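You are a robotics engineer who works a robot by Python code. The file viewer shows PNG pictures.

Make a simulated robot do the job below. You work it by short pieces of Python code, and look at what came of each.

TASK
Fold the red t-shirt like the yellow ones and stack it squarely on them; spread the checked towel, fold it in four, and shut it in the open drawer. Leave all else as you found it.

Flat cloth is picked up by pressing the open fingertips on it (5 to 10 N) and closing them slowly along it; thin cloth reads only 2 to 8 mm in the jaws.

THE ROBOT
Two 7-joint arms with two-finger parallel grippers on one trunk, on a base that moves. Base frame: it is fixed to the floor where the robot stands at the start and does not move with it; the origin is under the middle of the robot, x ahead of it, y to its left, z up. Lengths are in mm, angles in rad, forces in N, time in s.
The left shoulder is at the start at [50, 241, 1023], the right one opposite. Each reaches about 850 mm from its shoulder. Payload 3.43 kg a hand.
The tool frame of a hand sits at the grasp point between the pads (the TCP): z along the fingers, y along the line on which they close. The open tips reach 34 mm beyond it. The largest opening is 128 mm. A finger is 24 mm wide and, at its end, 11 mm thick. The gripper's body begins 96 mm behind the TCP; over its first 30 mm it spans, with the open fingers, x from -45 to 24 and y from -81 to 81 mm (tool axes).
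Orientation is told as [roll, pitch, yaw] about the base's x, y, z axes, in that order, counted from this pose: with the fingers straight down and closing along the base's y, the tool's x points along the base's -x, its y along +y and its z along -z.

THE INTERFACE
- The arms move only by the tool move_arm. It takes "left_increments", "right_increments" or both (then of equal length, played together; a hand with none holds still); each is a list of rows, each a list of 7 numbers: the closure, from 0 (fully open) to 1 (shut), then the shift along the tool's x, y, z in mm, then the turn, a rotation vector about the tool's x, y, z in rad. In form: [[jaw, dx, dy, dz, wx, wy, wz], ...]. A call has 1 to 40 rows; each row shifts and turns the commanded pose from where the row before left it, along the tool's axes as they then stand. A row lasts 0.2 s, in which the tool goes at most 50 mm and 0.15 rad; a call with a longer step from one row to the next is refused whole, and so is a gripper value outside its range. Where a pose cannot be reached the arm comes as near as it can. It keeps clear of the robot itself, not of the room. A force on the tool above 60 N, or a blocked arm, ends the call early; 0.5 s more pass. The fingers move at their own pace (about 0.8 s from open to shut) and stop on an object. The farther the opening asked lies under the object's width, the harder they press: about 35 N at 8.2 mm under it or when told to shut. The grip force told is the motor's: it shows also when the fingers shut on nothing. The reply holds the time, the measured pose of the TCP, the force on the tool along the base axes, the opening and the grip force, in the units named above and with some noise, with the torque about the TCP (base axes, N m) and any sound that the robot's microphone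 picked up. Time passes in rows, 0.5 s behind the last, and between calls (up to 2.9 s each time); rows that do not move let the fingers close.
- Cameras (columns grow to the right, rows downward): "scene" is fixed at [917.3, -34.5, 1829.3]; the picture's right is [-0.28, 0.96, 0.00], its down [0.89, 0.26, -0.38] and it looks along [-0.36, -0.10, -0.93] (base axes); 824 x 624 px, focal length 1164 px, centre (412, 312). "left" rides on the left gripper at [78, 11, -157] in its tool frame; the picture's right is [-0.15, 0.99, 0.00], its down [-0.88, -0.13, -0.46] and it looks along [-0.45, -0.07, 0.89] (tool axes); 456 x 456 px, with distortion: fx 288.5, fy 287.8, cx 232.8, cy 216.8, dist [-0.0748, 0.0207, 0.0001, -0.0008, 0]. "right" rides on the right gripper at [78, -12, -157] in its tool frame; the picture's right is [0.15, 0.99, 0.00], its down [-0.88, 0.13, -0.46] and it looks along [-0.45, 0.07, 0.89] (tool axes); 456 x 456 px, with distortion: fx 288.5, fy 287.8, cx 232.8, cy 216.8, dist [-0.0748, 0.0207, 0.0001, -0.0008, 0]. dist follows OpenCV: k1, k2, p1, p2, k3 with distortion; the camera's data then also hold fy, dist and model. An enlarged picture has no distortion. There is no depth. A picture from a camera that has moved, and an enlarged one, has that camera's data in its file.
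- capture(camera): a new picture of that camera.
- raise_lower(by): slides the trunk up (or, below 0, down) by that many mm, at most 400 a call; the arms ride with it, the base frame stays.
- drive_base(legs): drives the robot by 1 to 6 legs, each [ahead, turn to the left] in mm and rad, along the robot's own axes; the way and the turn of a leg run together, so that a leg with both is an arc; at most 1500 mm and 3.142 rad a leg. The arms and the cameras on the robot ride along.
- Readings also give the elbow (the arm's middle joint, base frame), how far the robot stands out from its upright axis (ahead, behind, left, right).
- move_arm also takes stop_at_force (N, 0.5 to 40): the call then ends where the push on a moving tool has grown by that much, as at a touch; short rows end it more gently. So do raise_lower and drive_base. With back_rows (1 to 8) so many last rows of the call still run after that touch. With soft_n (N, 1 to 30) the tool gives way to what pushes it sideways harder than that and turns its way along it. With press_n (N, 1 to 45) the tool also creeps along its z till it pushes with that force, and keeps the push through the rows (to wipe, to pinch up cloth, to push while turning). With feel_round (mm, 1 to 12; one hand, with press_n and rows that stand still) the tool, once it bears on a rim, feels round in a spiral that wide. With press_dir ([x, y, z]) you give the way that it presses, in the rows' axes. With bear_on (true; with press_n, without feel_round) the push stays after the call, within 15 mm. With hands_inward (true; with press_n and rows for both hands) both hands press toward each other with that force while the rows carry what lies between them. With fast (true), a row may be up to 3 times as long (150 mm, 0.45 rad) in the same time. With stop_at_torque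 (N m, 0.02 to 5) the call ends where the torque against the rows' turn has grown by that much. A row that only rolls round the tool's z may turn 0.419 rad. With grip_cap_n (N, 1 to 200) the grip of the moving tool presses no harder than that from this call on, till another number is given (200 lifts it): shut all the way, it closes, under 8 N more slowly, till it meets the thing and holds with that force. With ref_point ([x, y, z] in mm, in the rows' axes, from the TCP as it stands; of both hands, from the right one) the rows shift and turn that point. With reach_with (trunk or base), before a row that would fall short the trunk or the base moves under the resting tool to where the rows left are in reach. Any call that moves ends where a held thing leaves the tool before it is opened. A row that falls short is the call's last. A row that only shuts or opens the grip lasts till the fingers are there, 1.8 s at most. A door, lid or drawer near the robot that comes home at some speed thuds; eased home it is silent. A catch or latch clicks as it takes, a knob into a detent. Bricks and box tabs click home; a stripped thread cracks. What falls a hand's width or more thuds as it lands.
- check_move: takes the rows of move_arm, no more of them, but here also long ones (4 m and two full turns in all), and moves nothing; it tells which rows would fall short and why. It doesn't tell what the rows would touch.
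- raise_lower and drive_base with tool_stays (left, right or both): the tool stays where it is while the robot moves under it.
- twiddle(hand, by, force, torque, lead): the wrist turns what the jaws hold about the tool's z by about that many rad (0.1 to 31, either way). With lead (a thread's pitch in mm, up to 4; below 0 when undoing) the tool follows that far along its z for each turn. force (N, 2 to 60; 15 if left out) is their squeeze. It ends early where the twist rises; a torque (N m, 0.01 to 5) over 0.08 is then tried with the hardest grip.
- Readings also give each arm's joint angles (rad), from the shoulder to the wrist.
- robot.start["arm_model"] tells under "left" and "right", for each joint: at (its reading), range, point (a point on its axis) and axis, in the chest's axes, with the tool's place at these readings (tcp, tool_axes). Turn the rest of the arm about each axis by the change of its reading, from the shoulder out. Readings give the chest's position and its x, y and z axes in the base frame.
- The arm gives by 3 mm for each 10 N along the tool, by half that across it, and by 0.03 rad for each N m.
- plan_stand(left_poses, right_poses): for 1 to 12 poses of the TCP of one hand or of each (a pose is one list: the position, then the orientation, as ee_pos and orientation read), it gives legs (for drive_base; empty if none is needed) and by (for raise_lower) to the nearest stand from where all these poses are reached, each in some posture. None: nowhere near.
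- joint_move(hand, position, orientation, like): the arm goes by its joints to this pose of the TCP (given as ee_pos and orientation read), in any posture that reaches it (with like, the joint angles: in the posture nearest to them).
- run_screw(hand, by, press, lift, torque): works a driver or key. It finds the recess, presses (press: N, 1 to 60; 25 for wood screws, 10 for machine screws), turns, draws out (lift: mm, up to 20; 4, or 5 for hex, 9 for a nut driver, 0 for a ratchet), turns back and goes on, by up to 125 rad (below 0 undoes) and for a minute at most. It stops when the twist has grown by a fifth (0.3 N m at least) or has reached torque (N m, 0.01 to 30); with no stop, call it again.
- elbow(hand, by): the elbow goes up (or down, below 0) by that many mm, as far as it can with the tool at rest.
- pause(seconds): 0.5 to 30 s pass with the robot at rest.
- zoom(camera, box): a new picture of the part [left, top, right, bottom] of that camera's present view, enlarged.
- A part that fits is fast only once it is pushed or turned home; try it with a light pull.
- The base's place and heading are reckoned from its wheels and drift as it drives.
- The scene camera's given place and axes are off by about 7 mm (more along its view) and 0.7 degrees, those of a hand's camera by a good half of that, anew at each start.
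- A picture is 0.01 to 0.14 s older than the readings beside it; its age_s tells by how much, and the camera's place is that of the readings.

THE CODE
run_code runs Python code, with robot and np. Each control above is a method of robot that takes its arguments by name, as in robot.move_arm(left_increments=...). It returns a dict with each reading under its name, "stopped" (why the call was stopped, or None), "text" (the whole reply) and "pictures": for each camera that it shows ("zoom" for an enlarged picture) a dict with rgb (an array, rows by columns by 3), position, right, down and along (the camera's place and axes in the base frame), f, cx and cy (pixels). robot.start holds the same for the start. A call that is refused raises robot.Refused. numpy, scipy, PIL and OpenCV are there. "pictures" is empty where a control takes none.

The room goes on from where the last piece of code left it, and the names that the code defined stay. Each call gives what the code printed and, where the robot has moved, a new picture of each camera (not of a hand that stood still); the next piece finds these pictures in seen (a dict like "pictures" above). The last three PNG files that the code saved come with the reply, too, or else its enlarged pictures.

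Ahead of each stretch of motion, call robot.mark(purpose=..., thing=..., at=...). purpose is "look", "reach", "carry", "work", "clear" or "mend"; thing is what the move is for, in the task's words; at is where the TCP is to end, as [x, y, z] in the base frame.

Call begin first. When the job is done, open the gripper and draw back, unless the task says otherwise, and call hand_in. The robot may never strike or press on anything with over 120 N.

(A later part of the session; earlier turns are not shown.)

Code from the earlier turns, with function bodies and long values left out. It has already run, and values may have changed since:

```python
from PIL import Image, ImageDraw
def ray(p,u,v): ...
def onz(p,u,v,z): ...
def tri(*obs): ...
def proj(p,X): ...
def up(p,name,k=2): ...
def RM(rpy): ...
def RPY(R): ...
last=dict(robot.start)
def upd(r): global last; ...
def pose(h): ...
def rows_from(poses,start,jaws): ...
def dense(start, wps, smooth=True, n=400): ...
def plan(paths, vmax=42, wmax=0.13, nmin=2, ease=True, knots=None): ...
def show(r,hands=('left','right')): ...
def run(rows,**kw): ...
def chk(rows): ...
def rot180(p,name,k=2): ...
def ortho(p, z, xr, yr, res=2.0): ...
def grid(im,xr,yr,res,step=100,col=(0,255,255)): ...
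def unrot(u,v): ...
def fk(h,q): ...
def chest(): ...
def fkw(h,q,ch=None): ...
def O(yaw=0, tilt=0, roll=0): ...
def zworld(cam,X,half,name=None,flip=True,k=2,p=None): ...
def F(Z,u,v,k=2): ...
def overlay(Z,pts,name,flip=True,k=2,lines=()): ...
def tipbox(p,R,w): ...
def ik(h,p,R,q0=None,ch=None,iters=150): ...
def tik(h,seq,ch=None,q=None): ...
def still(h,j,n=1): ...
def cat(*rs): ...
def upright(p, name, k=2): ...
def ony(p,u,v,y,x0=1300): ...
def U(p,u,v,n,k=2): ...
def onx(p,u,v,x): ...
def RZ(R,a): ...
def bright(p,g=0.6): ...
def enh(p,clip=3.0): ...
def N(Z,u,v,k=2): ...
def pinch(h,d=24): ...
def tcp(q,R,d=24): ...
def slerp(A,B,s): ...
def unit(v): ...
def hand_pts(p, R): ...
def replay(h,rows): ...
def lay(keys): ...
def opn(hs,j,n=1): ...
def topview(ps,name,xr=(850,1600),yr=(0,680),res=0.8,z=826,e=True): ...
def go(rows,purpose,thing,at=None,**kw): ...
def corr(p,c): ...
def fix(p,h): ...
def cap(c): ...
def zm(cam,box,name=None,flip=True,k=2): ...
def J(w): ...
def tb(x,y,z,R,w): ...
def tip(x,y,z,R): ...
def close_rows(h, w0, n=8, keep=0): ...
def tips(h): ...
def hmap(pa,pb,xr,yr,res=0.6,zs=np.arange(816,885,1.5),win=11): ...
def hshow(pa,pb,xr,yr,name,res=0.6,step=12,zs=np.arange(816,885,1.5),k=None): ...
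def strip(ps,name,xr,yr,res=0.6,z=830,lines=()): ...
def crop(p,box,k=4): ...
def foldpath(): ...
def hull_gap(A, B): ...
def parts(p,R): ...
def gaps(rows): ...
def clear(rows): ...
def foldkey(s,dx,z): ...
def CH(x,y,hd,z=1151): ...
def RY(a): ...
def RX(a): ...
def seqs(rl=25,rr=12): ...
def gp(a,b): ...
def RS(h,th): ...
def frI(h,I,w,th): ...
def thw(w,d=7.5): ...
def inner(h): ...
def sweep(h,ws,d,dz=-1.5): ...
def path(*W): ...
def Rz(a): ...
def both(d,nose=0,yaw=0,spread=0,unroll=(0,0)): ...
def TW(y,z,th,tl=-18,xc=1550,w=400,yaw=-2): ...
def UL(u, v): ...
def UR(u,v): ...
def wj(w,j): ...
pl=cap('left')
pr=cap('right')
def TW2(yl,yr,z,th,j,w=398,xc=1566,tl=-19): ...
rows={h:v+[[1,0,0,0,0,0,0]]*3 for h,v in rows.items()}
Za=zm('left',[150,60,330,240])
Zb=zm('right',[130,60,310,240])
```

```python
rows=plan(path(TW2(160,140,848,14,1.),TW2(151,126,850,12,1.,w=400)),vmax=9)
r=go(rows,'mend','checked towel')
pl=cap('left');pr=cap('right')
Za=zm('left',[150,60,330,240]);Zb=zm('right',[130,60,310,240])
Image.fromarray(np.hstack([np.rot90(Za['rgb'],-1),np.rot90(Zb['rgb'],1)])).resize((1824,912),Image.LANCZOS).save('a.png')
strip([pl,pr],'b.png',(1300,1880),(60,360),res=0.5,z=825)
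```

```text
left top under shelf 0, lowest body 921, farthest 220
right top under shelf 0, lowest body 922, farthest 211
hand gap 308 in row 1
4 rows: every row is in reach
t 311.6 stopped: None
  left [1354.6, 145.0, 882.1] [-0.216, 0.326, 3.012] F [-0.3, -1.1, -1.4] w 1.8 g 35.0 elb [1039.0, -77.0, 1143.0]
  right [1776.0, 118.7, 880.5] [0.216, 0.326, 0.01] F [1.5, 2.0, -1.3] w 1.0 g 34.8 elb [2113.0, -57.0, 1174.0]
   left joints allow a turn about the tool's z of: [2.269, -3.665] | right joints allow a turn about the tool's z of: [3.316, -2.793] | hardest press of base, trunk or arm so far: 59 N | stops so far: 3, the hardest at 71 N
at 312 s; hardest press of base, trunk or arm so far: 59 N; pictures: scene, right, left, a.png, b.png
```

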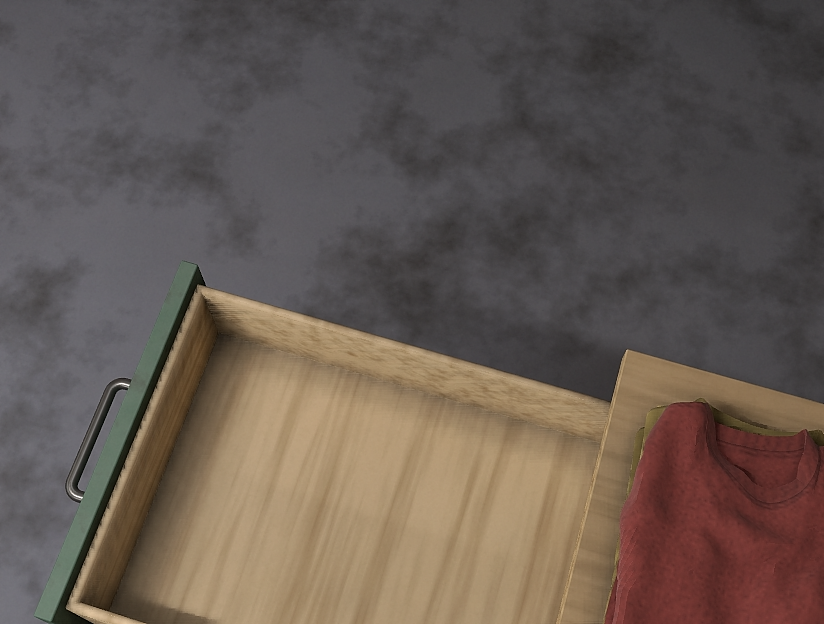

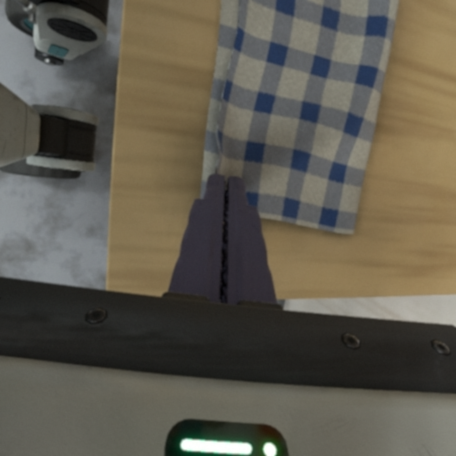

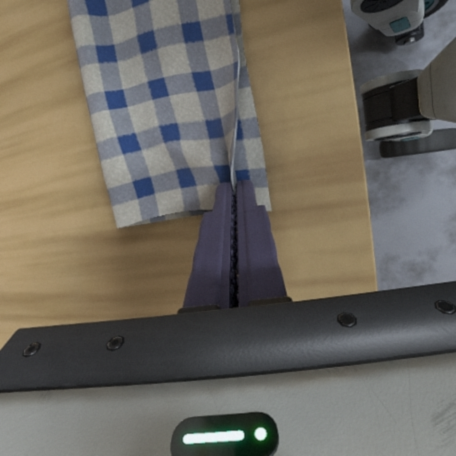

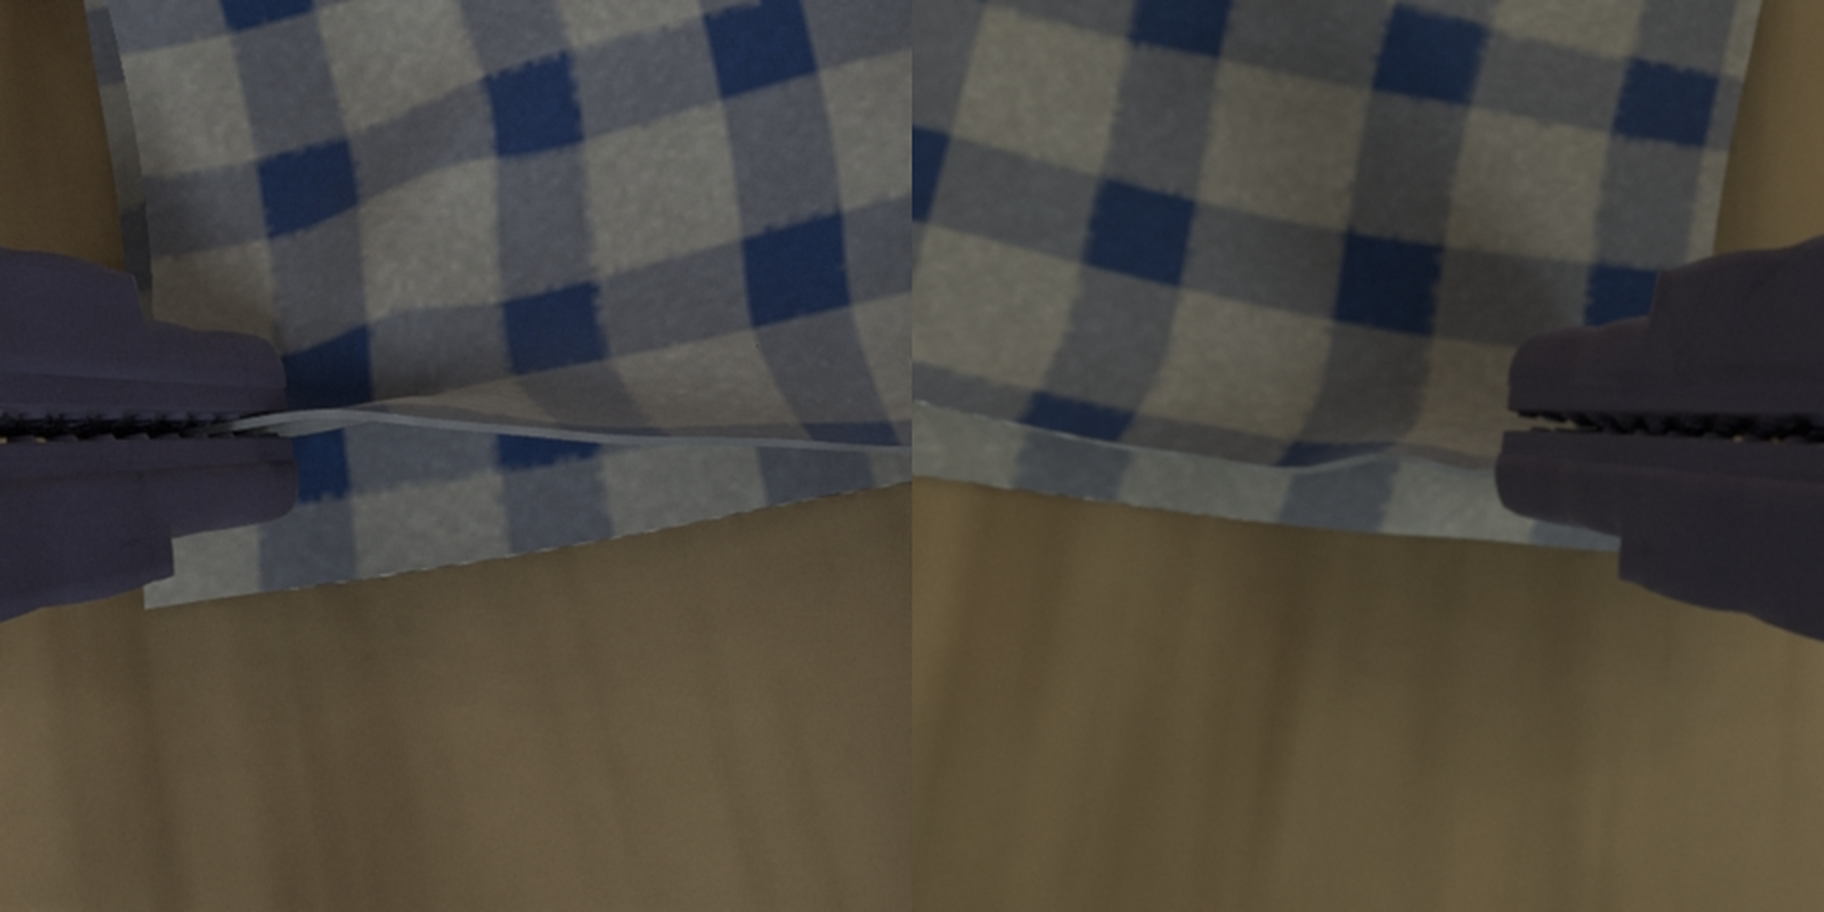

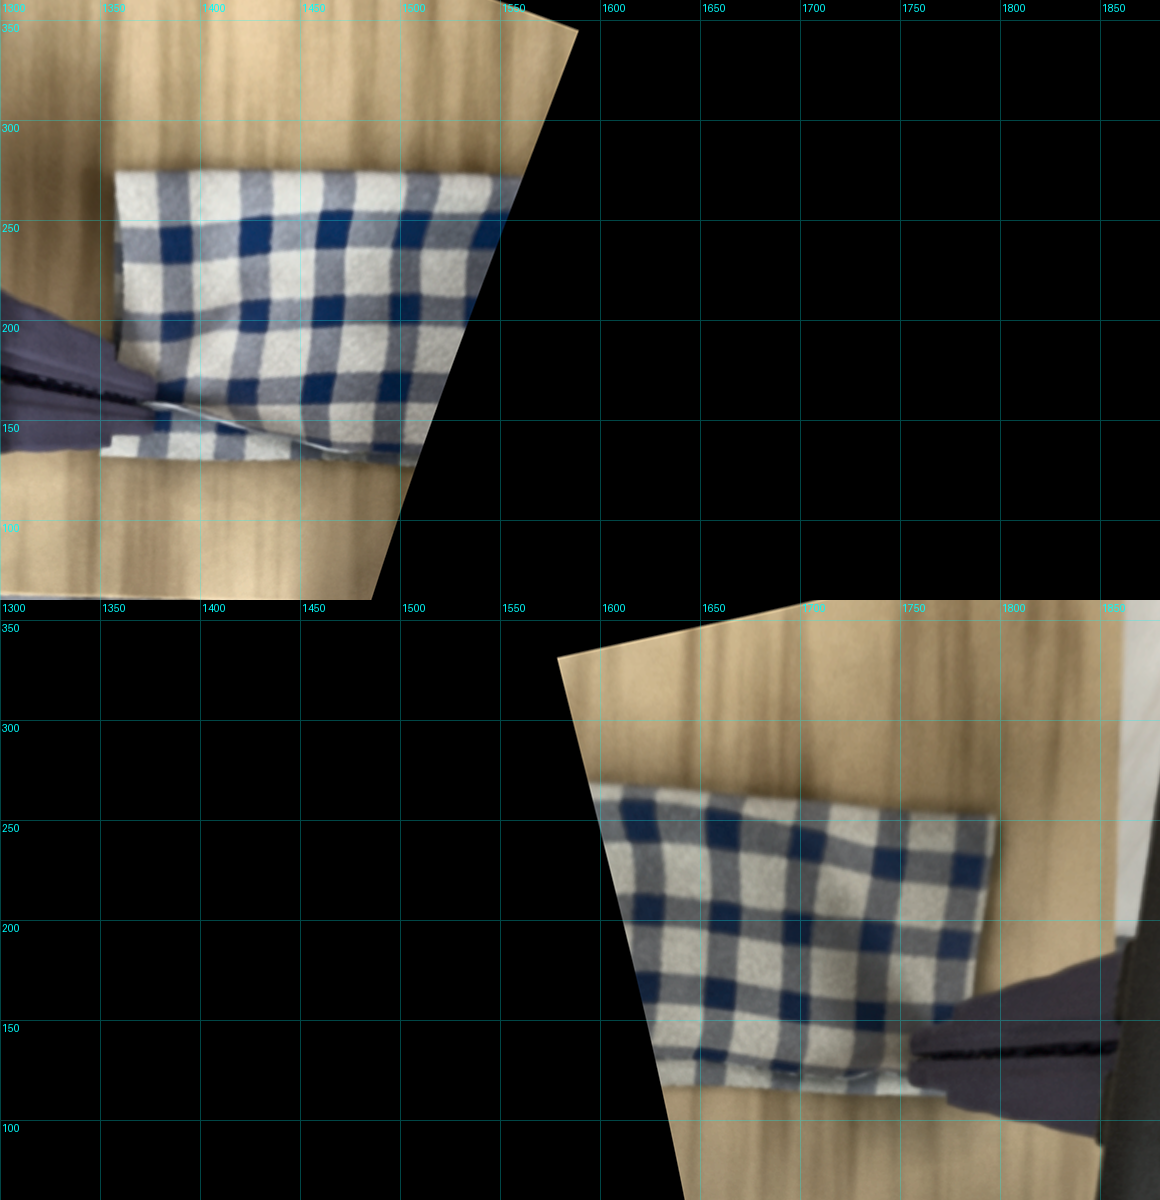

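```python
r=go(plan(path(TW2(150,119,831,11,1.,w=400)),vmax=9),'mend','checked towel')
rows=plan(path(TW2(143,114,838,9,J(26),w=400),TW2(146,122,880,4,J(36),w=404)),vmax=10)
r=go(rows,'clear','checked towel')
pl=cap('left');pr=cap('right')
strip([pl,pr],'b.png',(1300,1880),(60,360),res=0.5,z=825)
```

```text
left top under shelf 0, lowest body 921, farthest 219
right top under shelf 0, lowest body 921, farthest 199
hand gap 311 in row 3
3 rows: every row is in reach
t 312.9 stopped: None
  left [1355.0, 144.6, 861.9] [-0.209, 0.332, 3.0] F [-0.9, -2.9, 0.2] w 1.8 g 35.2 elb [1040.0, -73.0, 1139.0]
  right [1775.9, 111.8, 862.9] [0.208, 0.325, -0.01] F [1.8, 1.8, 0.2] w 1.0 g 35.0 elb [2112.0, -55.0, 1167.0]
   left joints allow a turn about the tool's z of: [2.269, -3.665] | right joints allow a turn about the tool's z of: [3.316, -2.793] | hardest press of base, trunk or arm so far: 59 N | stops so far: 3, the hardest at 71 N
left top under shelf 0, lowest body 923, farthest 228
right top under shelf 0, lowest body 924, farthest 214
hand gap 311 in row 2
7 rows: every row is in reach
t 314.6 stopped: None
  left [1353.4, 143.7, 912.2] [-0.073, 0.326, 3.054] F [0.7, -1.6, -1.7] w 34.8 g 0.0 elb [1044.0, -57.0, 1149.0]
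  right [1778.7, 119.2, 912.4] [0.07, 0.333, -0.04] F [1.2, -0.4, -1.0] w 36.1 g 0.0 elb [2109.0, -52.0, 1191.0]
   left joints allow a turn about the tool's z of: [2.269, -3.665] | right joints allow a turn about the tool's z of: [3.491, -2.443] | hardest press of base, trunk or arm so far: 59 N | stops so far: 3, the hardest at 71 N
at 315 s; hardest press of base, trunk or arm so far: 59 N; pictures: scene, right, left, b.png
```

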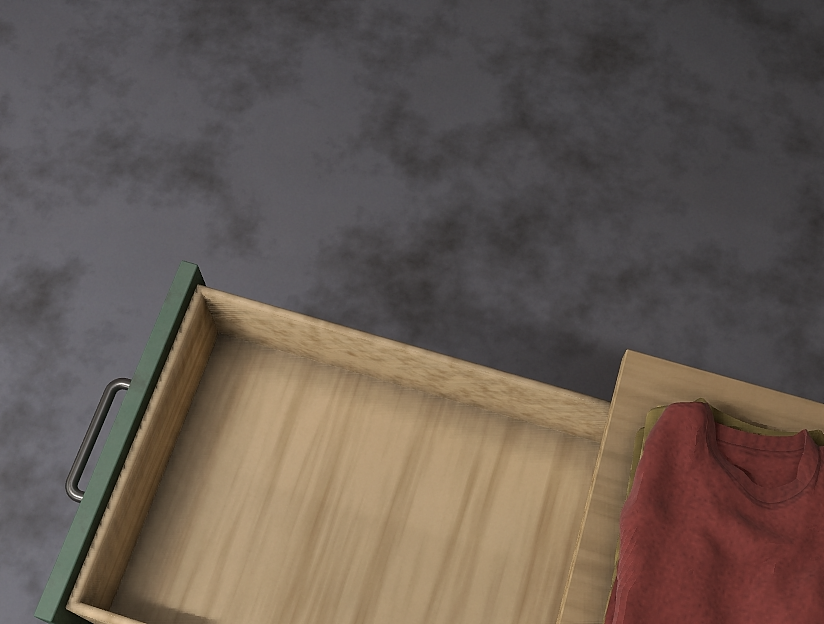

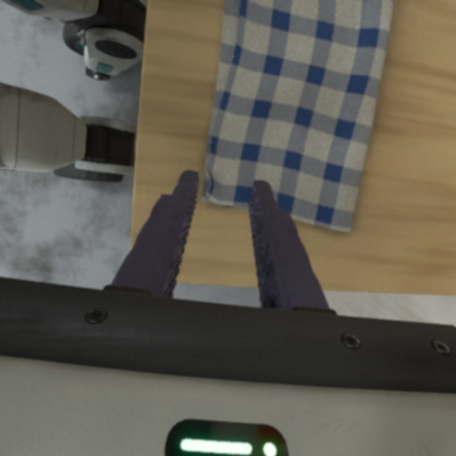

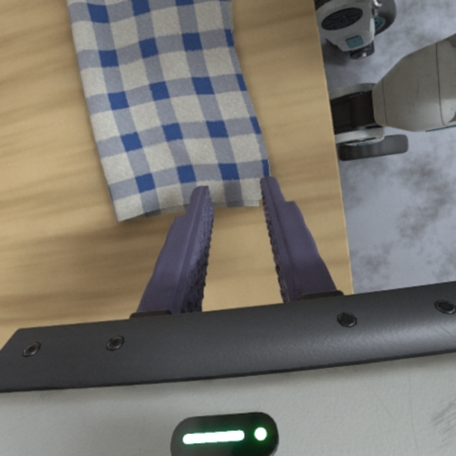

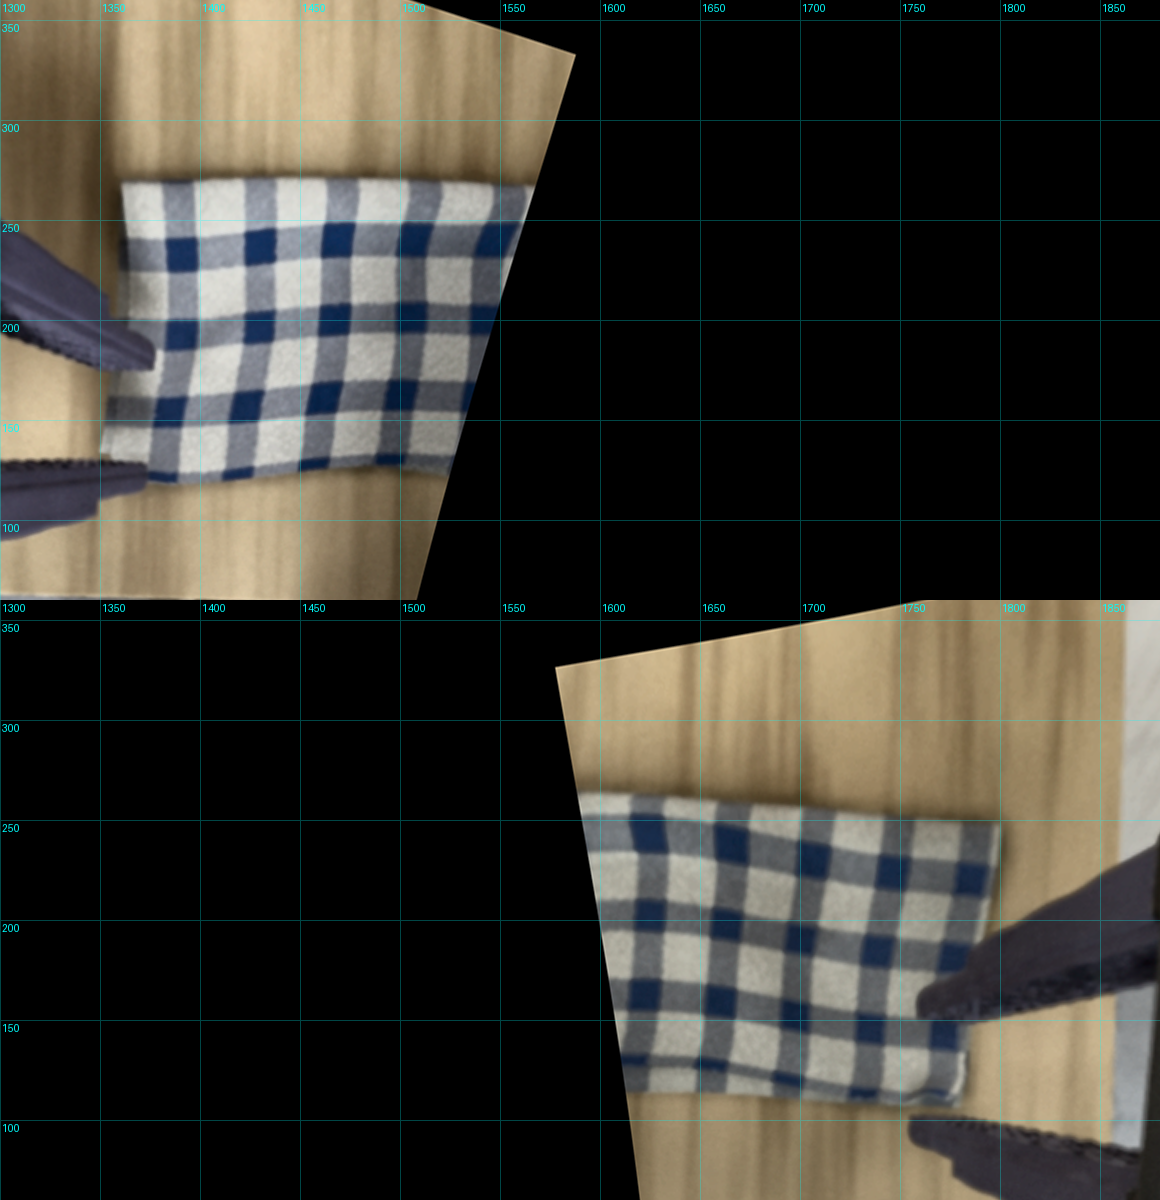

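```python
def RF(h,a,tl=12,yaw=-4): return Rz(yaw)@RY(a)@O(2 if h=='left' else 182,tl)
def F2(x,yn,z,a,j=1.,sep=98,tl=(14,12),yaw=-4):
    out={}
    for i,h in enumerate(('left','right')):
        R=RF(h,a,tl[i],yaw);t=np.array([x,yn,z],float)+i*Rz(yaw)@np.array([0,sep,0.])
        out[h]=(t-34*R[:,2],R,j)
    return out
S=[F2(1775,126,860,3.5),F2(1775,126,824,3.5),F2(1760,126,824,8),F2(1700,128,915,3),F2(1570,134,955,-5)]
E=[F2(1570,134,955,-5),F2(1440,140,915,-14),F2(1378,142,832,-20),F2(1368,142,826,-4)]
print([round(gp(w['left'][:2],w['right'][:2])) for w in S+E])
q={h:tik(h,[w[h] for w in S]) for h in ('left','right')}
for b in [(1565,-150,120),(1560,-165,125)]:
    print(b)
    for h in q: tik(h,[w[h] for w in E],CH(*b),q[h])
W0={'left':(np.array([1560,110,930.]),O(45,0),J(42)),'right':(np.array([1790,190,925.]),O(-135,0),J(42))}
rows=plan(path(W0,*S));clear(rows);_=chk(rows)
```

```text
[69, 69, 69, 69, 69, 69, 69, 69, 69]
left [1776.4  117.7  892.9] [1.44, -0.37, -1.57, 1.44, -1.93, 1.71, -1.37] err 3 0.01 elbow [1488.8  128.6 1114.6]
left [1776.4  117.7  856.9] [1.29, -0.37, -1.57, 1.41, -2.08, 1.73, -1.41] err 2 0.01 elbow [1488.3  119.7 1072.9]
left [1764.   117.5  856.7] [1.18, -0.37, -1.49, 1.4, -2.2, 1.9, -1.46] err 14 0.04 elbow [1487.7  110.1 1045.2]
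left [1701.1  119.7  947.9] [1.41, -0.17, -1.38, 1.75, -1.92, 1.93, -1.34] err 0 0.00 elbow [1430.6  151.7 1107.3]
left [1566.6  126.   987.9] [1.4, 0.33, -1.18, 2.25, -1.76, 1.92, -1.34] err 0 0.00 elbow [1275.8  157.4 1108. ]
right [1784.4  230.7  893.2] [1.85, 0.62, -2.06, 1.62, -1.14, 1.33, 0.86] err 0 0.00 elbow [2003.8   75.5 1214.9]
right [1784.4  230.7  857.2] [1.78, 0.61, -2.08, 1.6, -1.18, 1.27, 0.85] err 0 0.00 elbow [2000.2   81.7 1198.2]
right [1771.9  230.5  856.9] [1.76, 0.63, -2.05, 1.61, -1.15, 1.23, 0.82] err 0 0.00 elbow [2006.3   78.5 1192. ]
right [1709.1  232.7  948.2] [1.91, 0.44, -1.97, 1.56, -1.04, 1.41, 0.99] err 0 0.00 elbow [1954.5   97.5 1241.4]
right [1574.4  239.   988.1] [1.93, -0.05, -1.91, 1.14, -0.94, 1.59, 1.11] err 0 0.00 elbow [1805.5  123.  1254.3]
(1565, -150, 120)
left [1566.6  126.   987.9] [1.46, -0.22, -1.3, 1.97, -1.81, 1.79, -1.62] err 0 0.00 elbow [1256.5   73.1 1123.7]
left [1431.5  132.4  947. ] [1.26, 0.36, -1.23, 2.21, -1.81, 1.61, -1.95] err 0 0.00 elbow [1109.8  -26.2 1067. ]
left [1366.2  134.6  863. ] [1.03, 0.65, -1.25, 2.16, -1.88, 1.35, -2.29] err 0 0.00 elbow [1068.6 -119.7 1024.5]
left [1365.1  134.   858.9] [1.14, 0.5, -1.39, 2.2, -2.07, 1.58, -2.11] err 0 0.00 elbow [1088.8  -70.5 1036.2]
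right [1574.4  239.   988.1] [2.21, 0.86, -2.09, 2.09, -1.01, 1.44, 1.65] err 0 0.00 elbow [1853.8  280.8 1270.3]
right [1439.3  245.4  947.3] [1.98, 0.3, -2.06, 1.57, -0.92, 1.46, 1.66] err 0 0.00 elbow [1673.9  294.4 1261.1]
right [1374.   247.6  863.3] [1.73, -0.01, -2.12, 1.11, -0.94, 1.52, 1.58] err 0 0.00 elbow [1576.6  269.3 1190.1]
right [1373.   247.   859.2] [1.79, 0.2, -2.09, 1.44, -1.03, 1.19, 1.63] err 0 0.00 elbow [1636.3  297.5 1208.9]
(1560, -165, 125)
left [1566.6  126.   987.9] [1.47, -0.3, -1.31, 1.85, -1.82, 1.75, -1.73] err 0 0.00 elbow [1257.1   37.8 1127.4]
left [1431.5  132.4  947. ] [1.29, 0.24, -1.26, 2.08, -1.81, 1.59, -2.04] err 0 0.00 elbow [1119.9  -51.7 1071.1]
left [1366.2  134.6  863. ] [1.08, 0.5, -1.29, 2.03, -1.87, 1.36, -2.35] err 0 0.00 elbow [1081.9 -132.7 1023.4]
left [1365.1  134.   858.9] [1.18, 0.37, -1.42, 2.07, -2.05, 1.55, -2.18] err 0 0.00 elbow [1099.8  -89.6 1041.9]
right [1574.4  239.   988.1] [2.25, 1.02, -2.13, 2.13, -1.04, 1.5, 1.65] err 0 0.00 elbow [1856.1  278.3 1253.9]
right [1439.3  245.4  947.3] [2.0, 0.45, -2.1, 1.64, -0.94, 1.46, 1.68] err 0 0.00 elbow [1673.6  299.  1262. ]
right [1374.   247.6  863.3] [1.76, 0.14, -2.14, 1.22, -0.95, 1.48, 1.6] err 0 0.00 elbow [1574.5  279.8 1197.6]
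right [1373.   247.   859.2] [1.81, 0.34, -2.12, 1.53, -1.06, 1.17, 1.65] err 0 0.00 elbow [1634.5  303.7 1212.7]
left top under shelf 0, lowest body 937, farthest 233
right top under shelf 1264, lowest body 939, farthest 395
hand gap 0 in row 11
24 rows: left hand would fall short: row 14, 15, 16 (row 14: the arm would meet the robot's body; short by 19.0 mm and 0.105 rad; another posture of the arm reaches the last pose; with reach_with the robot looks for a place from which the rows are in reach)
at 315 s; hardest press of base, trunk or arm so far: 59 N; pictures: scene
```

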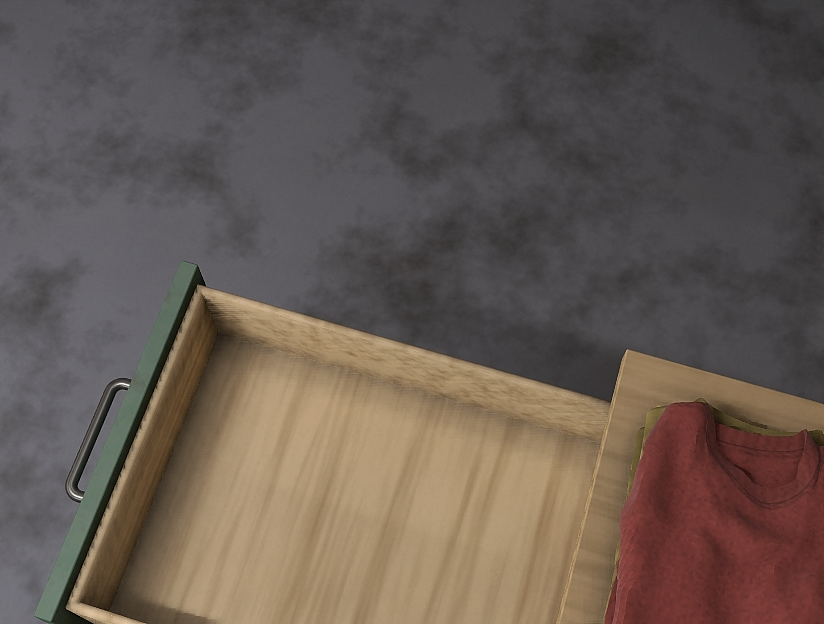

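```python
TLT=(5,14)
S=[F2(1775,126,860,3.5,tl=TLT),F2(1775,126,824,3.5,tl=TLT),F2(1760,126,824,8,tl=TLT),F2(1700,128,915,3,tl=TLT),F2(1570,134,955,-5,tl=TLT)]
E=[F2(1570,134,955,-5,tl=TLT),F2(1440,140,915,-14,tl=TLT),F2(1378,142,832,-20,tl=TLT),F2(1368,142,826,-4,tl=TLT)]
print([round(gp(w['left'][:2],w['right'][:2])) for w in S+E])
def bodyc(b,P): return (np.array(P)[...,:2]-np.array(b[:2]))@Rz(b[2])[:2,:2]
for b0,b1 in [((1576,-224,72),(1576,-224,125)),((1580,-204,72),(1580,-204,122))]:
    print(b0,b1)
    q={h:tik(h,[w[h] for w in S],CH(*b0)) for h in ('left','right')}
    for h in q: tik(h,[w[h] for w in E],CH(*b1),q[h])
    print('cam ahead,left',[np.round(bodyc(b0,w['left'][0]+w['left'][1]@[105,11,-165])) for w in S],[np.round(bodyc(b1,w['left'][0]+w['left'][1]@[105,11,-165])) for w in E])
```

```text
[52, 52, 52, 52, 52, 52, 52, 52, 52]
(1576, -224, 72) (1576, -224, 125)
left [1776.9  122.9  893.8] [1.62, -0.08, -1.69, 1.5, -1.59, 1.53, -1.32] err 0 0.00 elbow [1500.3  176.1 1162.6]
left [1776.9  122.9  857.8] [1.56, -0.09, -1.74, 1.48, -1.64, 1.48, -1.32] err 0 0.00 elbow [1502.7  175.  1143.7]
left [1764.5  122.7  857.5] [1.57, -0.12, -1.76, 1.46, -1.61, 1.54, -1.33] err 0 0.00 elbow [1509.   171.8 1145.7]
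left [1701.6  124.9  948.8] [1.72, 0.16, -1.61, 1.81, -1.5, 1.6, -1.25] err 0 0.00 elbow [1427.3  198.6 1195.4]
left [1566.8  131.2  988.7] [1.76, 0.73, -1.49, 2.28, -1.43, 1.57, -1.33] err 0 0.00 elbow [1254.2  185.3 1199.7]
right [1784.4  231.8  892.9] [1.74, 0.15, -1.99, 1.11, -1.04, 1.47, 0.59] err 0 0.00 elbow [1941.7   31.7 1194.9]
right [1784.4  231.8  856.9] [1.68, 0.13, -2.02, 1.08, -1.07, 1.41, 0.58] err 0 0.00 elbow [1938.6   35.4 1175.3]
right [1772.   231.6  856.7] [1.66, 0.16, -1.98, 1.09, -1.04, 1.39, 0.55] err 0 0.00 elbow [1944.8   33.2 1169.9]
right [1709.1  233.8  947.9] [1.82, -0.02, -1.93, 1.03, -0.97, 1.55, 0.7] err 0 0.00 elbow [1891.9   43.5 1219.4]
right [1574.5  240.2  987.9] [1.79, -0.37, -1.71, 0.75, -1.14, 1.74, 0.89] err 20 0.06 elbow [1781.4   51.4 1209.8]
left [1566.8  131.2  988.7] [1.8, -0.3, -1.53, 1.46, -1.38, 1.45, -2.05] err 0 0.00 elbow [1278.3  -26.8 1219.1]
left [1431.6  137.6  947.9] [1.64, 0.14, -1.56, 1.65, -1.4, 1.34, -2.32] err 0 0.00 elbow [1152.   -82.6 1171.4]
left [1366.2  139.9  863.8] [1.45, 0.32, -1.62, 1.59, -1.44, 1.22, -2.58] err 0 0.00 elbow [1114.9 -121.7 1112.9]
left [1365.4  139.2  859.8] [1.56, 0.19, -1.74, 1.64, -1.6, 1.29, -2.36] err 0 0.00 elbow [1140.2  -92.2 1144.6]
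right [1574.5  240.2  987.9] [2.43, 0.8, -2.5, 1.86, -0.85, 1.36, 1.33] err 0 0.00 elbow [1829.8  208.5 1309.6]
right [1439.4  246.5  947. ] [2.07, 0.3, -2.37, 1.35, -0.7, 1.43, 1.36] err 0 0.00 elbow [1652.9  221.1 1282.7]
right [1374.2  248.8  863. ] [1.74, -0.01, -2.39, 0.83, -0.7, 1.55, 1.29] err 0 0.00 elbow [1555.3  198.1 1190.2]
right [1373.1  248.1  858.9] [1.86, 0.21, -2.35, 1.21, -0.73, 1.18, 1.31] err 0 0.00 elbow [1616.7  228.3 1225.3]
cam ahead,left [array([ 276., -111.]), array([ 276., -111.]), array([ 275., -111.]), array([255., -38.]), array([214., 113.])] [array([ 219., -102.]), array([317.,  23.]), array([366.,  87.]), array([340.,  56.])]
(1580, -204, 72) (1580, -204, 122)
left [1776.9  122.9  893.8] [1.62, -0.09, -1.69, 1.56, -1.59, 1.54, -1.25] err 0 0.00 elbow [1506.   195.2 1163.3]
left [1776.9  122.9  857.8] [1.56, -0.1, -1.75, 1.54, -1.64, 1.48, -1.25] err 0 0.00 elbow [1508.5  194.1 1144.4]
left [1764.5  122.7  857.5] [1.57, -0.12, -1.76, 1.52, -1.6, 1.54, -1.26] err 0 0.00 elbow [1514.6  190.9 1146.4]
left [1701.6  124.9  948.8] [1.72, 0.15, -1.6, 1.87, -1.49, 1.6, -1.19] err 0 0.00 elbow [1434.5  217.7 1196.1]
left [1566.8  131.2  988.7] [1.77, 0.72, -1.47, 2.35, -1.42, 1.57, -1.26] err 0 0.00 elbow [1260.1  205.8 1200.6]
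right [1784.4  231.8  892.9] [1.76, 0.2, -1.99, 1.24, -1.05, 1.43, 0.66] err 0 0.00 elbow [1959.6   44.2 1201.5]
right [1784.4  231.8  856.9] [1.7, 0.18, -2.02, 1.22, -1.08, 1.38, 0.65] err 0 0.00 elbow [1956.6   48.5 1182.1]
right [1772.   231.6  856.7] [1.68, 0.21, -1.99, 1.23, -1.06, 1.35, 0.62] err 0 0.00 elbow [1962.8   46.1 1176.1]
right [1709.1  233.8  947.9] [1.84, 0.03, -1.92, 1.17, -0.97, 1.51, 0.77] err 0 0.00 elbow [1909.8   58.1 1226.4]
right [1574.5  240.2  987.9] [1.68, -0.37, -1.47, 0.76, -1.39, 1.86, 0.98] err 15 0.05 elbow [1786.6   75.5 1183.4]
left [1566.8  131.2  988.7] [1.74, -0.21, -1.47, 1.61, -1.46, 1.52, -1.94] err 0 0.00 elbow [1264.6    5.2 1202.1]
left [1431.6  137.6  947.9] [1.57, 0.26, -1.49, 1.79, -1.48, 1.41, -2.23] err 0 0.00 elbow [1136.5  -62.7 1151.2]
left [1366.2  139.9  863.8] [1.38, 0.45, -1.54, 1.74, -1.52, 1.27, -2.51] err 0 0.00 elbow [1099.9 -112.2 1095.7]
left [1365.4  139.2  859.8] [1.48, 0.32, -1.65, 1.79, -1.7, 1.37, -2.29] err 0 0.00 elbow [1123.   -78.  1123.1]
right [1574.5  240.2  987.9] [2.3, 0.79, -2.31, 1.88, -0.9, 1.4, 1.42] err 0 0.00 elbow [1840.8  229.6 1293.3]
right [1439.4  246.5  947. ] [2.01, 0.26, -2.23, 1.34, -0.78, 1.47, 1.43] err 0 0.00 elbow [1663.5  238.  1267.9]
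right [1374.2  248.8  863. ] [1.7, -0.07, -2.27, 0.8, -0.79, 1.59, 1.34] err 0 0.00 elbow [1563.9  207.1 1178.4]
right [1373.1  248.1  858.9] [1.81, 0.16, -2.23, 1.2, -0.83, 1.22, 1.38] err 0 0.00 elbow [1627.4  241.5 1211.2]
cam ahead,left [array([ 256., -114.]), array([ 256., -114.]), array([ 255., -114.]), array([234., -40.]), array([193., 111.])] [array([209., -77.]), array([300.,  54.]), array([346., 120.]), array([321.,  88.])]
at 315 s; hardest press of base, trunk or arm so far: 59 N; pictures: none, as the robot has not moved
```

```python
robot.mark(purpose='reach',thing='checked towel',at=[1779,119,912])
r=upd(robot.drive_base(legs=[[-20,-0.17]],tool_stays='right'));show(r);print(last['robot x, y, heading'])
S=[F2(1775,126,862,3.5,J(42),tl=TLT),F2(1775,126,824,3.5,J(42),tl=TLT),F2(1760,126,824,8,tl=TLT),F2(1705,128,912,3,tl=TLT),F2(1620,132,950,-3,tl=TLT)]
W0={'left':(np.array([1570,120,925.]),O(25,0),J(42)),'right':(np.array([1790,205,915.]),O(-160,4),J(42))}
rows=plan(path(W0,*S));clear(rows);_=chk(rows)
```

```text
t 316.8 stopped: None
  left [1411.1, 155.5, 911.8] [-0.071, 0.325, 2.888] F [0.1, -2.2, 0.1] w 34.8 g 0.1 elb [1073.0, 8.9, 1149.0]
  right [1776.7, 119.9, 911.8] [0.066, 0.33, -0.037] F [2.6, 0.3, -0.8] w 36.1 g 0.1 elb [2087.0, -74.0, 1201.0]
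   hardest press of base, trunk or arm so far: 59 N | stops so far: 3, the hardest at 71 N
[1574.4, -228.2, 1.347]
left top under shelf 0, lowest body 941, farthest 251
right top under shelf 1258, lowest body 934, farthest 401
hand gap 1 in row 15
27 rows: every row is in reach
at 317 s; hardest press of base, trunk or arm so far: 59 N; pictures: scene, left
```

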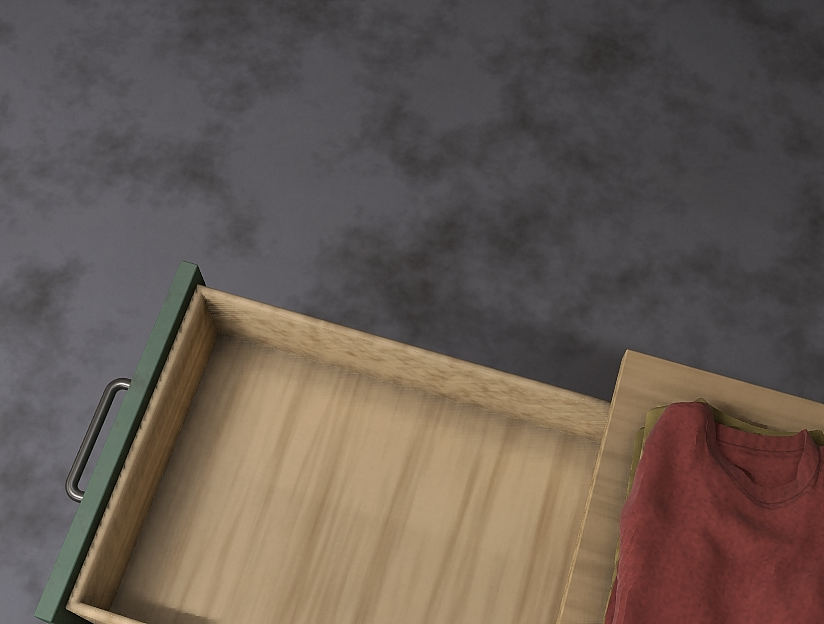

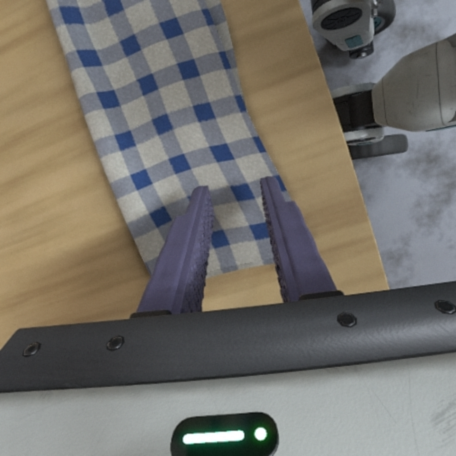

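```python
W0={'left':(np.array([1610,112,918.]),RF('left',0,5),J(42)),'right':(S[0]['right'][0]+[0,0,12],S[0]['right'][1],J(42))}
r=go(plan(path(W0,S[0])),'reach','checked towel')
pl=cap('left');pr=cap('right')
TL=np.array([1775,126,824.]);TR=TL+Rz(-4)@[0,98,0];RL=S[1]['left'][1];RR=S[1]['right'][1]
Z1=zworld('left',TL+[-8,8,0],60,p=pl);overlay(enh(Z1),[],'a.png',flip=True,lines=tb(*TL,RL,42))
Z2=zworld('right',TR+[-8,0,0],60,p=pr);overlay(enh(Z2),[],'b.png',flip=False,lines=tb(*TR,RR,42))
strip([pl,pr],'c.png',(1600,1880),(70,300),res=0.4,z=825,lines=tb(*TL,RL,42)+tb(*TR,RR,42))
```

```text
left top under shelf 0, lowest body 983, farthest 252
right top under shelf 1189, lowest body 977, farthest 400
hand gap 52 in row 19
19 rows: every row is in reach
t 321.0 stopped: None
  left [1776.7, 123.0, 895.4] [0.066, -0.082, 1.497] F [0.2, -1.6, -0.6] w 40.8 g 0.1 elb [1495.0, 151.0, 1154.0]
  right [1784.3, 231.1, 894.5] [-0.065, -0.243, -1.623] F [1.2, -0.6, 0.6] w 42.1 g 0.0 elb [1958.0, 44.0, 1209.0]
   left joints allow a turn about the tool's z of: [1.571, -4.363] | right joints allow a turn about the tool's z of: [2.618, -3.665] | hardest press of base, trunk or arm so far: 59 N | stops so far: 3, the hardest at 71 N
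at 321 s; hardest press of base, trunk or arm so far: 59 N; pictures: scene, right, left, a.png, b.png, c.png
```

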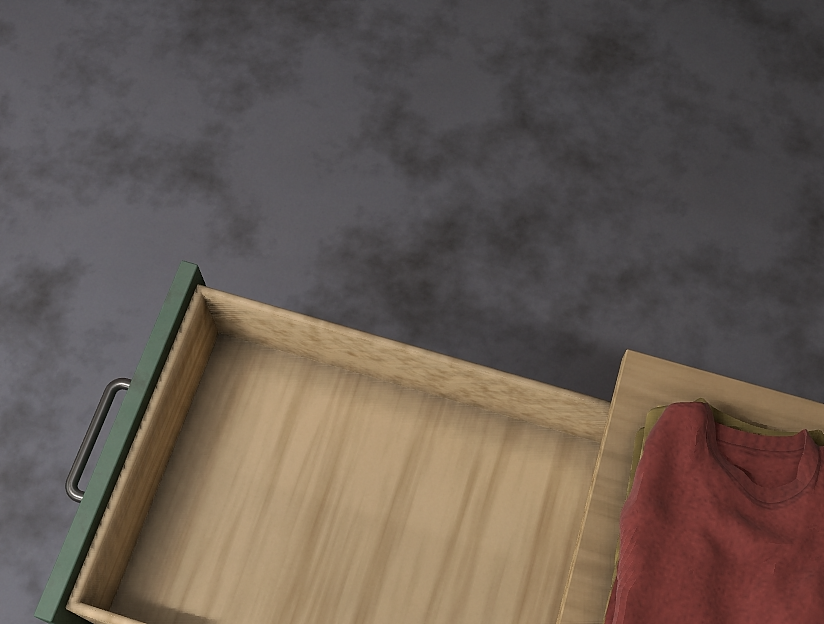

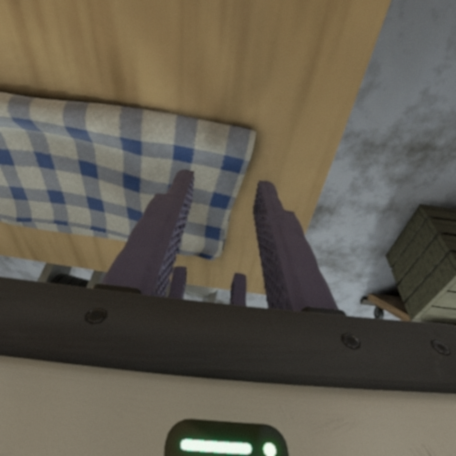

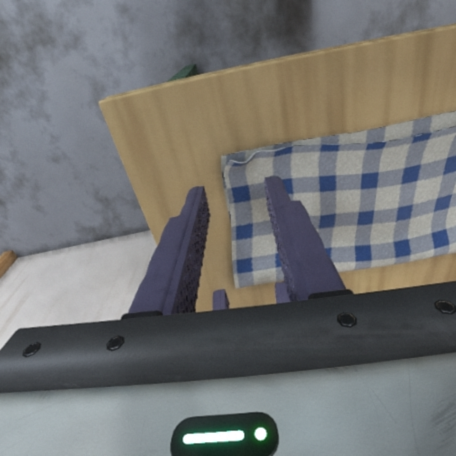

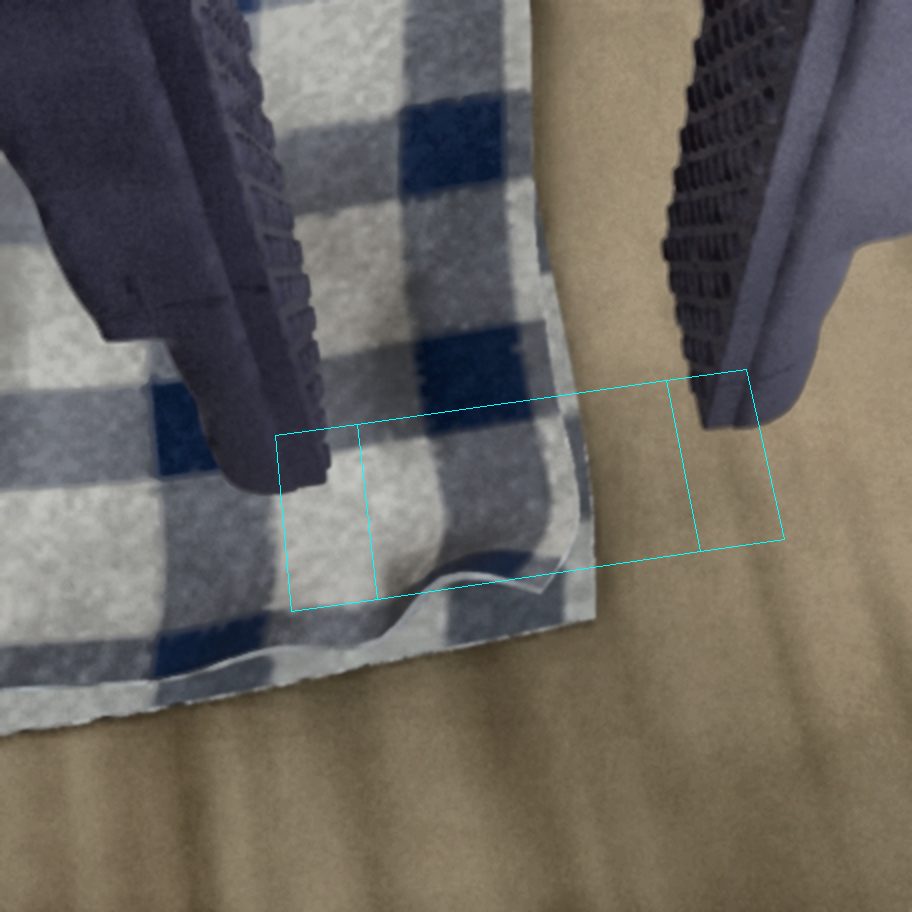

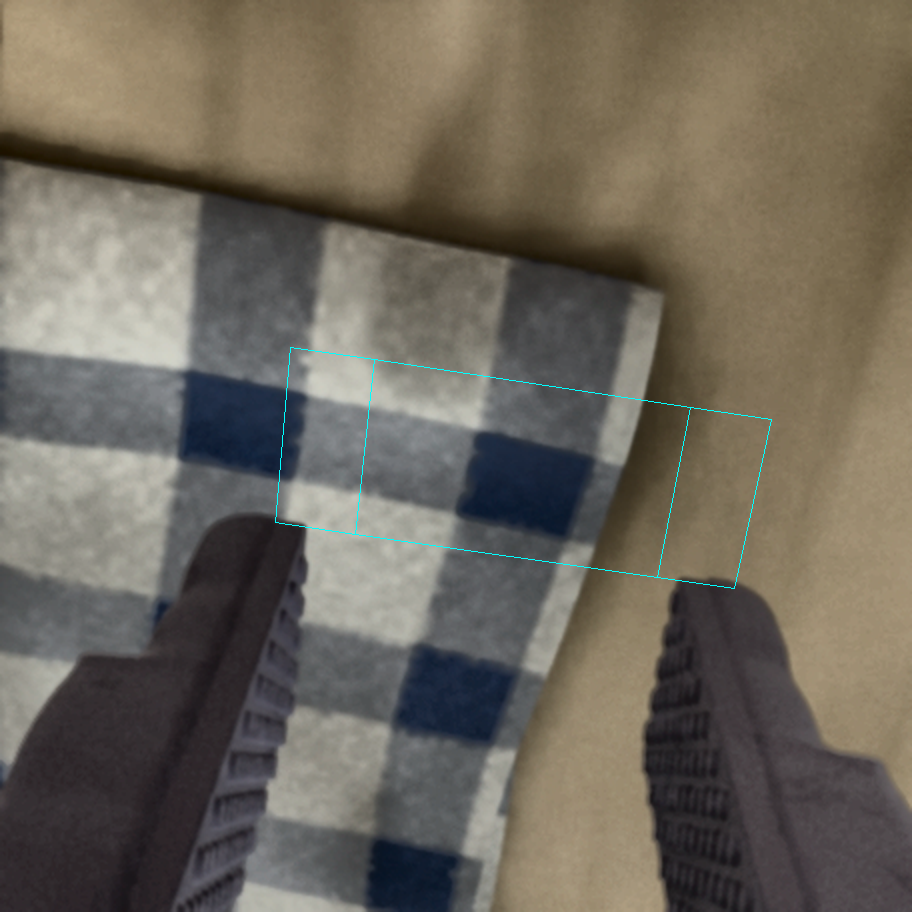

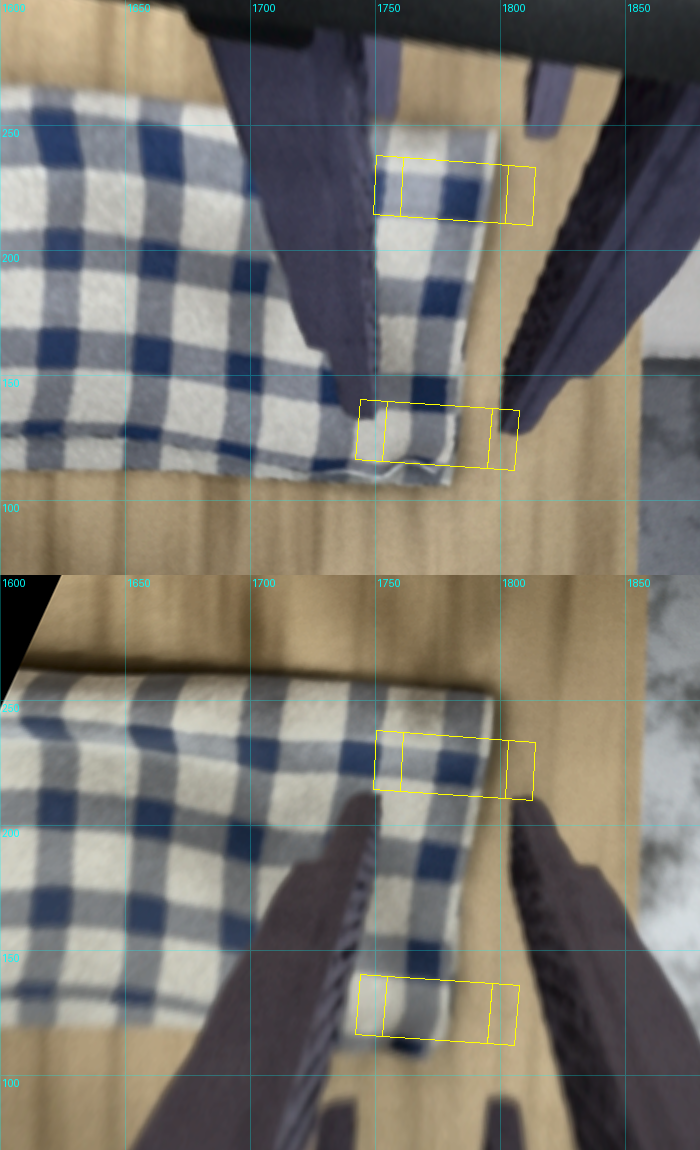

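```python
def xdir(R,s): # tool y axis signed toward world s*x
    y=R[:,1];return y*np.sign(y[0])*s
def innerx(h,s):
    p,R=pose(h);return p+34*R[:,2]-last[h+'_gripper_width']/2*xdir(R,s)
def frx(h,I,w,a,s,tl,yaw=-4):
    R=RF(h,s*a,tl,yaw);return (np.array(I,float)+w/2*xdir(R,s)-34*R[:,2],R,J(w))
def sweepx(h,ws,d,s,tl,cap_=10,dz=-1.,yaw=-4):
    I=innerx(h,s)+[0,0,dz];S=[frx(h,I,w,min(cap_,thw(w,d)),s,tl,yaw) for w in ws]
    return rows_from([(q[0],q[1]) for q in S],pose(h),[q[2] for q in S])
TL=np.array([1774,126,824.5]);TR=np.array([1784,227,826.5])
r=go(plan({'left':[(tip(*TL,RL),RL,J(42))],'right':[(tip(*TR,RR),RR,J(42))]},vmax=14),'reach','checked towel')
print(innerx('left',1),innerx('right',1))
ws=[42,42,37,32,27,22,17,12,7,0,0,0]
rows={'left':sweepx('left',ws,2.6,1,5,8),'right':sweepx('right',ws,2.8,1,14,8)}
r=go(rows,'reach','checked towel',press_n=7,grip_cap_n=35)
print(tips('left'),tips('right'))
pl=cap('left');pr=cap('right')
Z1=zworld('left',tips('left')+[0,5,0],55,'a.png',flip=True,p=pl);Z2=zworld('right',tips('right'),55,'b.png',flip=False,p=pr)
```

```text
left top under shelf 0, lowest body 946, farthest 223
right top under shelf 1157, lowest body 941, farthest 403
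hand gap 53 in row 1
3 rows: every row is in reach
t 322.0 stopped: None
  left [1775.9, 123.3, 858.7] [0.058, -0.094, 1.498] F [0.3, -1.2, -0.3] w 40.8 g 0.1 elb [1495.0, 150.0, 1136.0]
  right [1786.7, 235.2, 859.9] [-0.065, -0.244, -1.621] F [0.8, -0.8, -0.3] w 42.1 g 0.0 elb [1953.0, 50.0, 1188.0]
   left joints allow a turn about the tool's z of: [1.571, -4.538] | right joints allow a turn about the tool's z of: [2.618, -3.665] | hardest press of base, trunk or arm so far: 59 N | stops so far: 3, the hardest at 71 N
[1753.8  128.   826.1] [1763.1  228.5  828.3]
left top under shelf 0, lowest body 938, farthest 222
right top under shelf 1133, lowest body 933, farthest 403
hand gap 55 in row 6
12 rows: every row is in reach
t 324.5 stopped: None
  left [1759.5, 124.9, 856.4] [0.136, -0.087, 1.482] F [2.2, 0.4, 5.4] w 2.6 g 25.7 elb [1496.0, 149.0, 1137.0]
  right [1768.6, 235.1, 857.4] [-0.14, -0.241, -1.614] F [2.4, -0.1, 7.4] w 7.8 g 33.8 elb [1956.0, 49.0, 1181.0]
   left joints allow a turn about the tool's z of: [1.571, -4.538] | right joints allow a turn about the tool's z of: [2.618, -3.665] | hardest press of base, trunk or arm so far: 59 N | stops so far: 3, the hardest at 71 N
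[1755.2  128.2  822.8] [1763.5  227.3  824.7]
at 325 s; hardest press of base, trunk or arm so far: 59 N; pictures: scene, right, left, a.png, b.png
```

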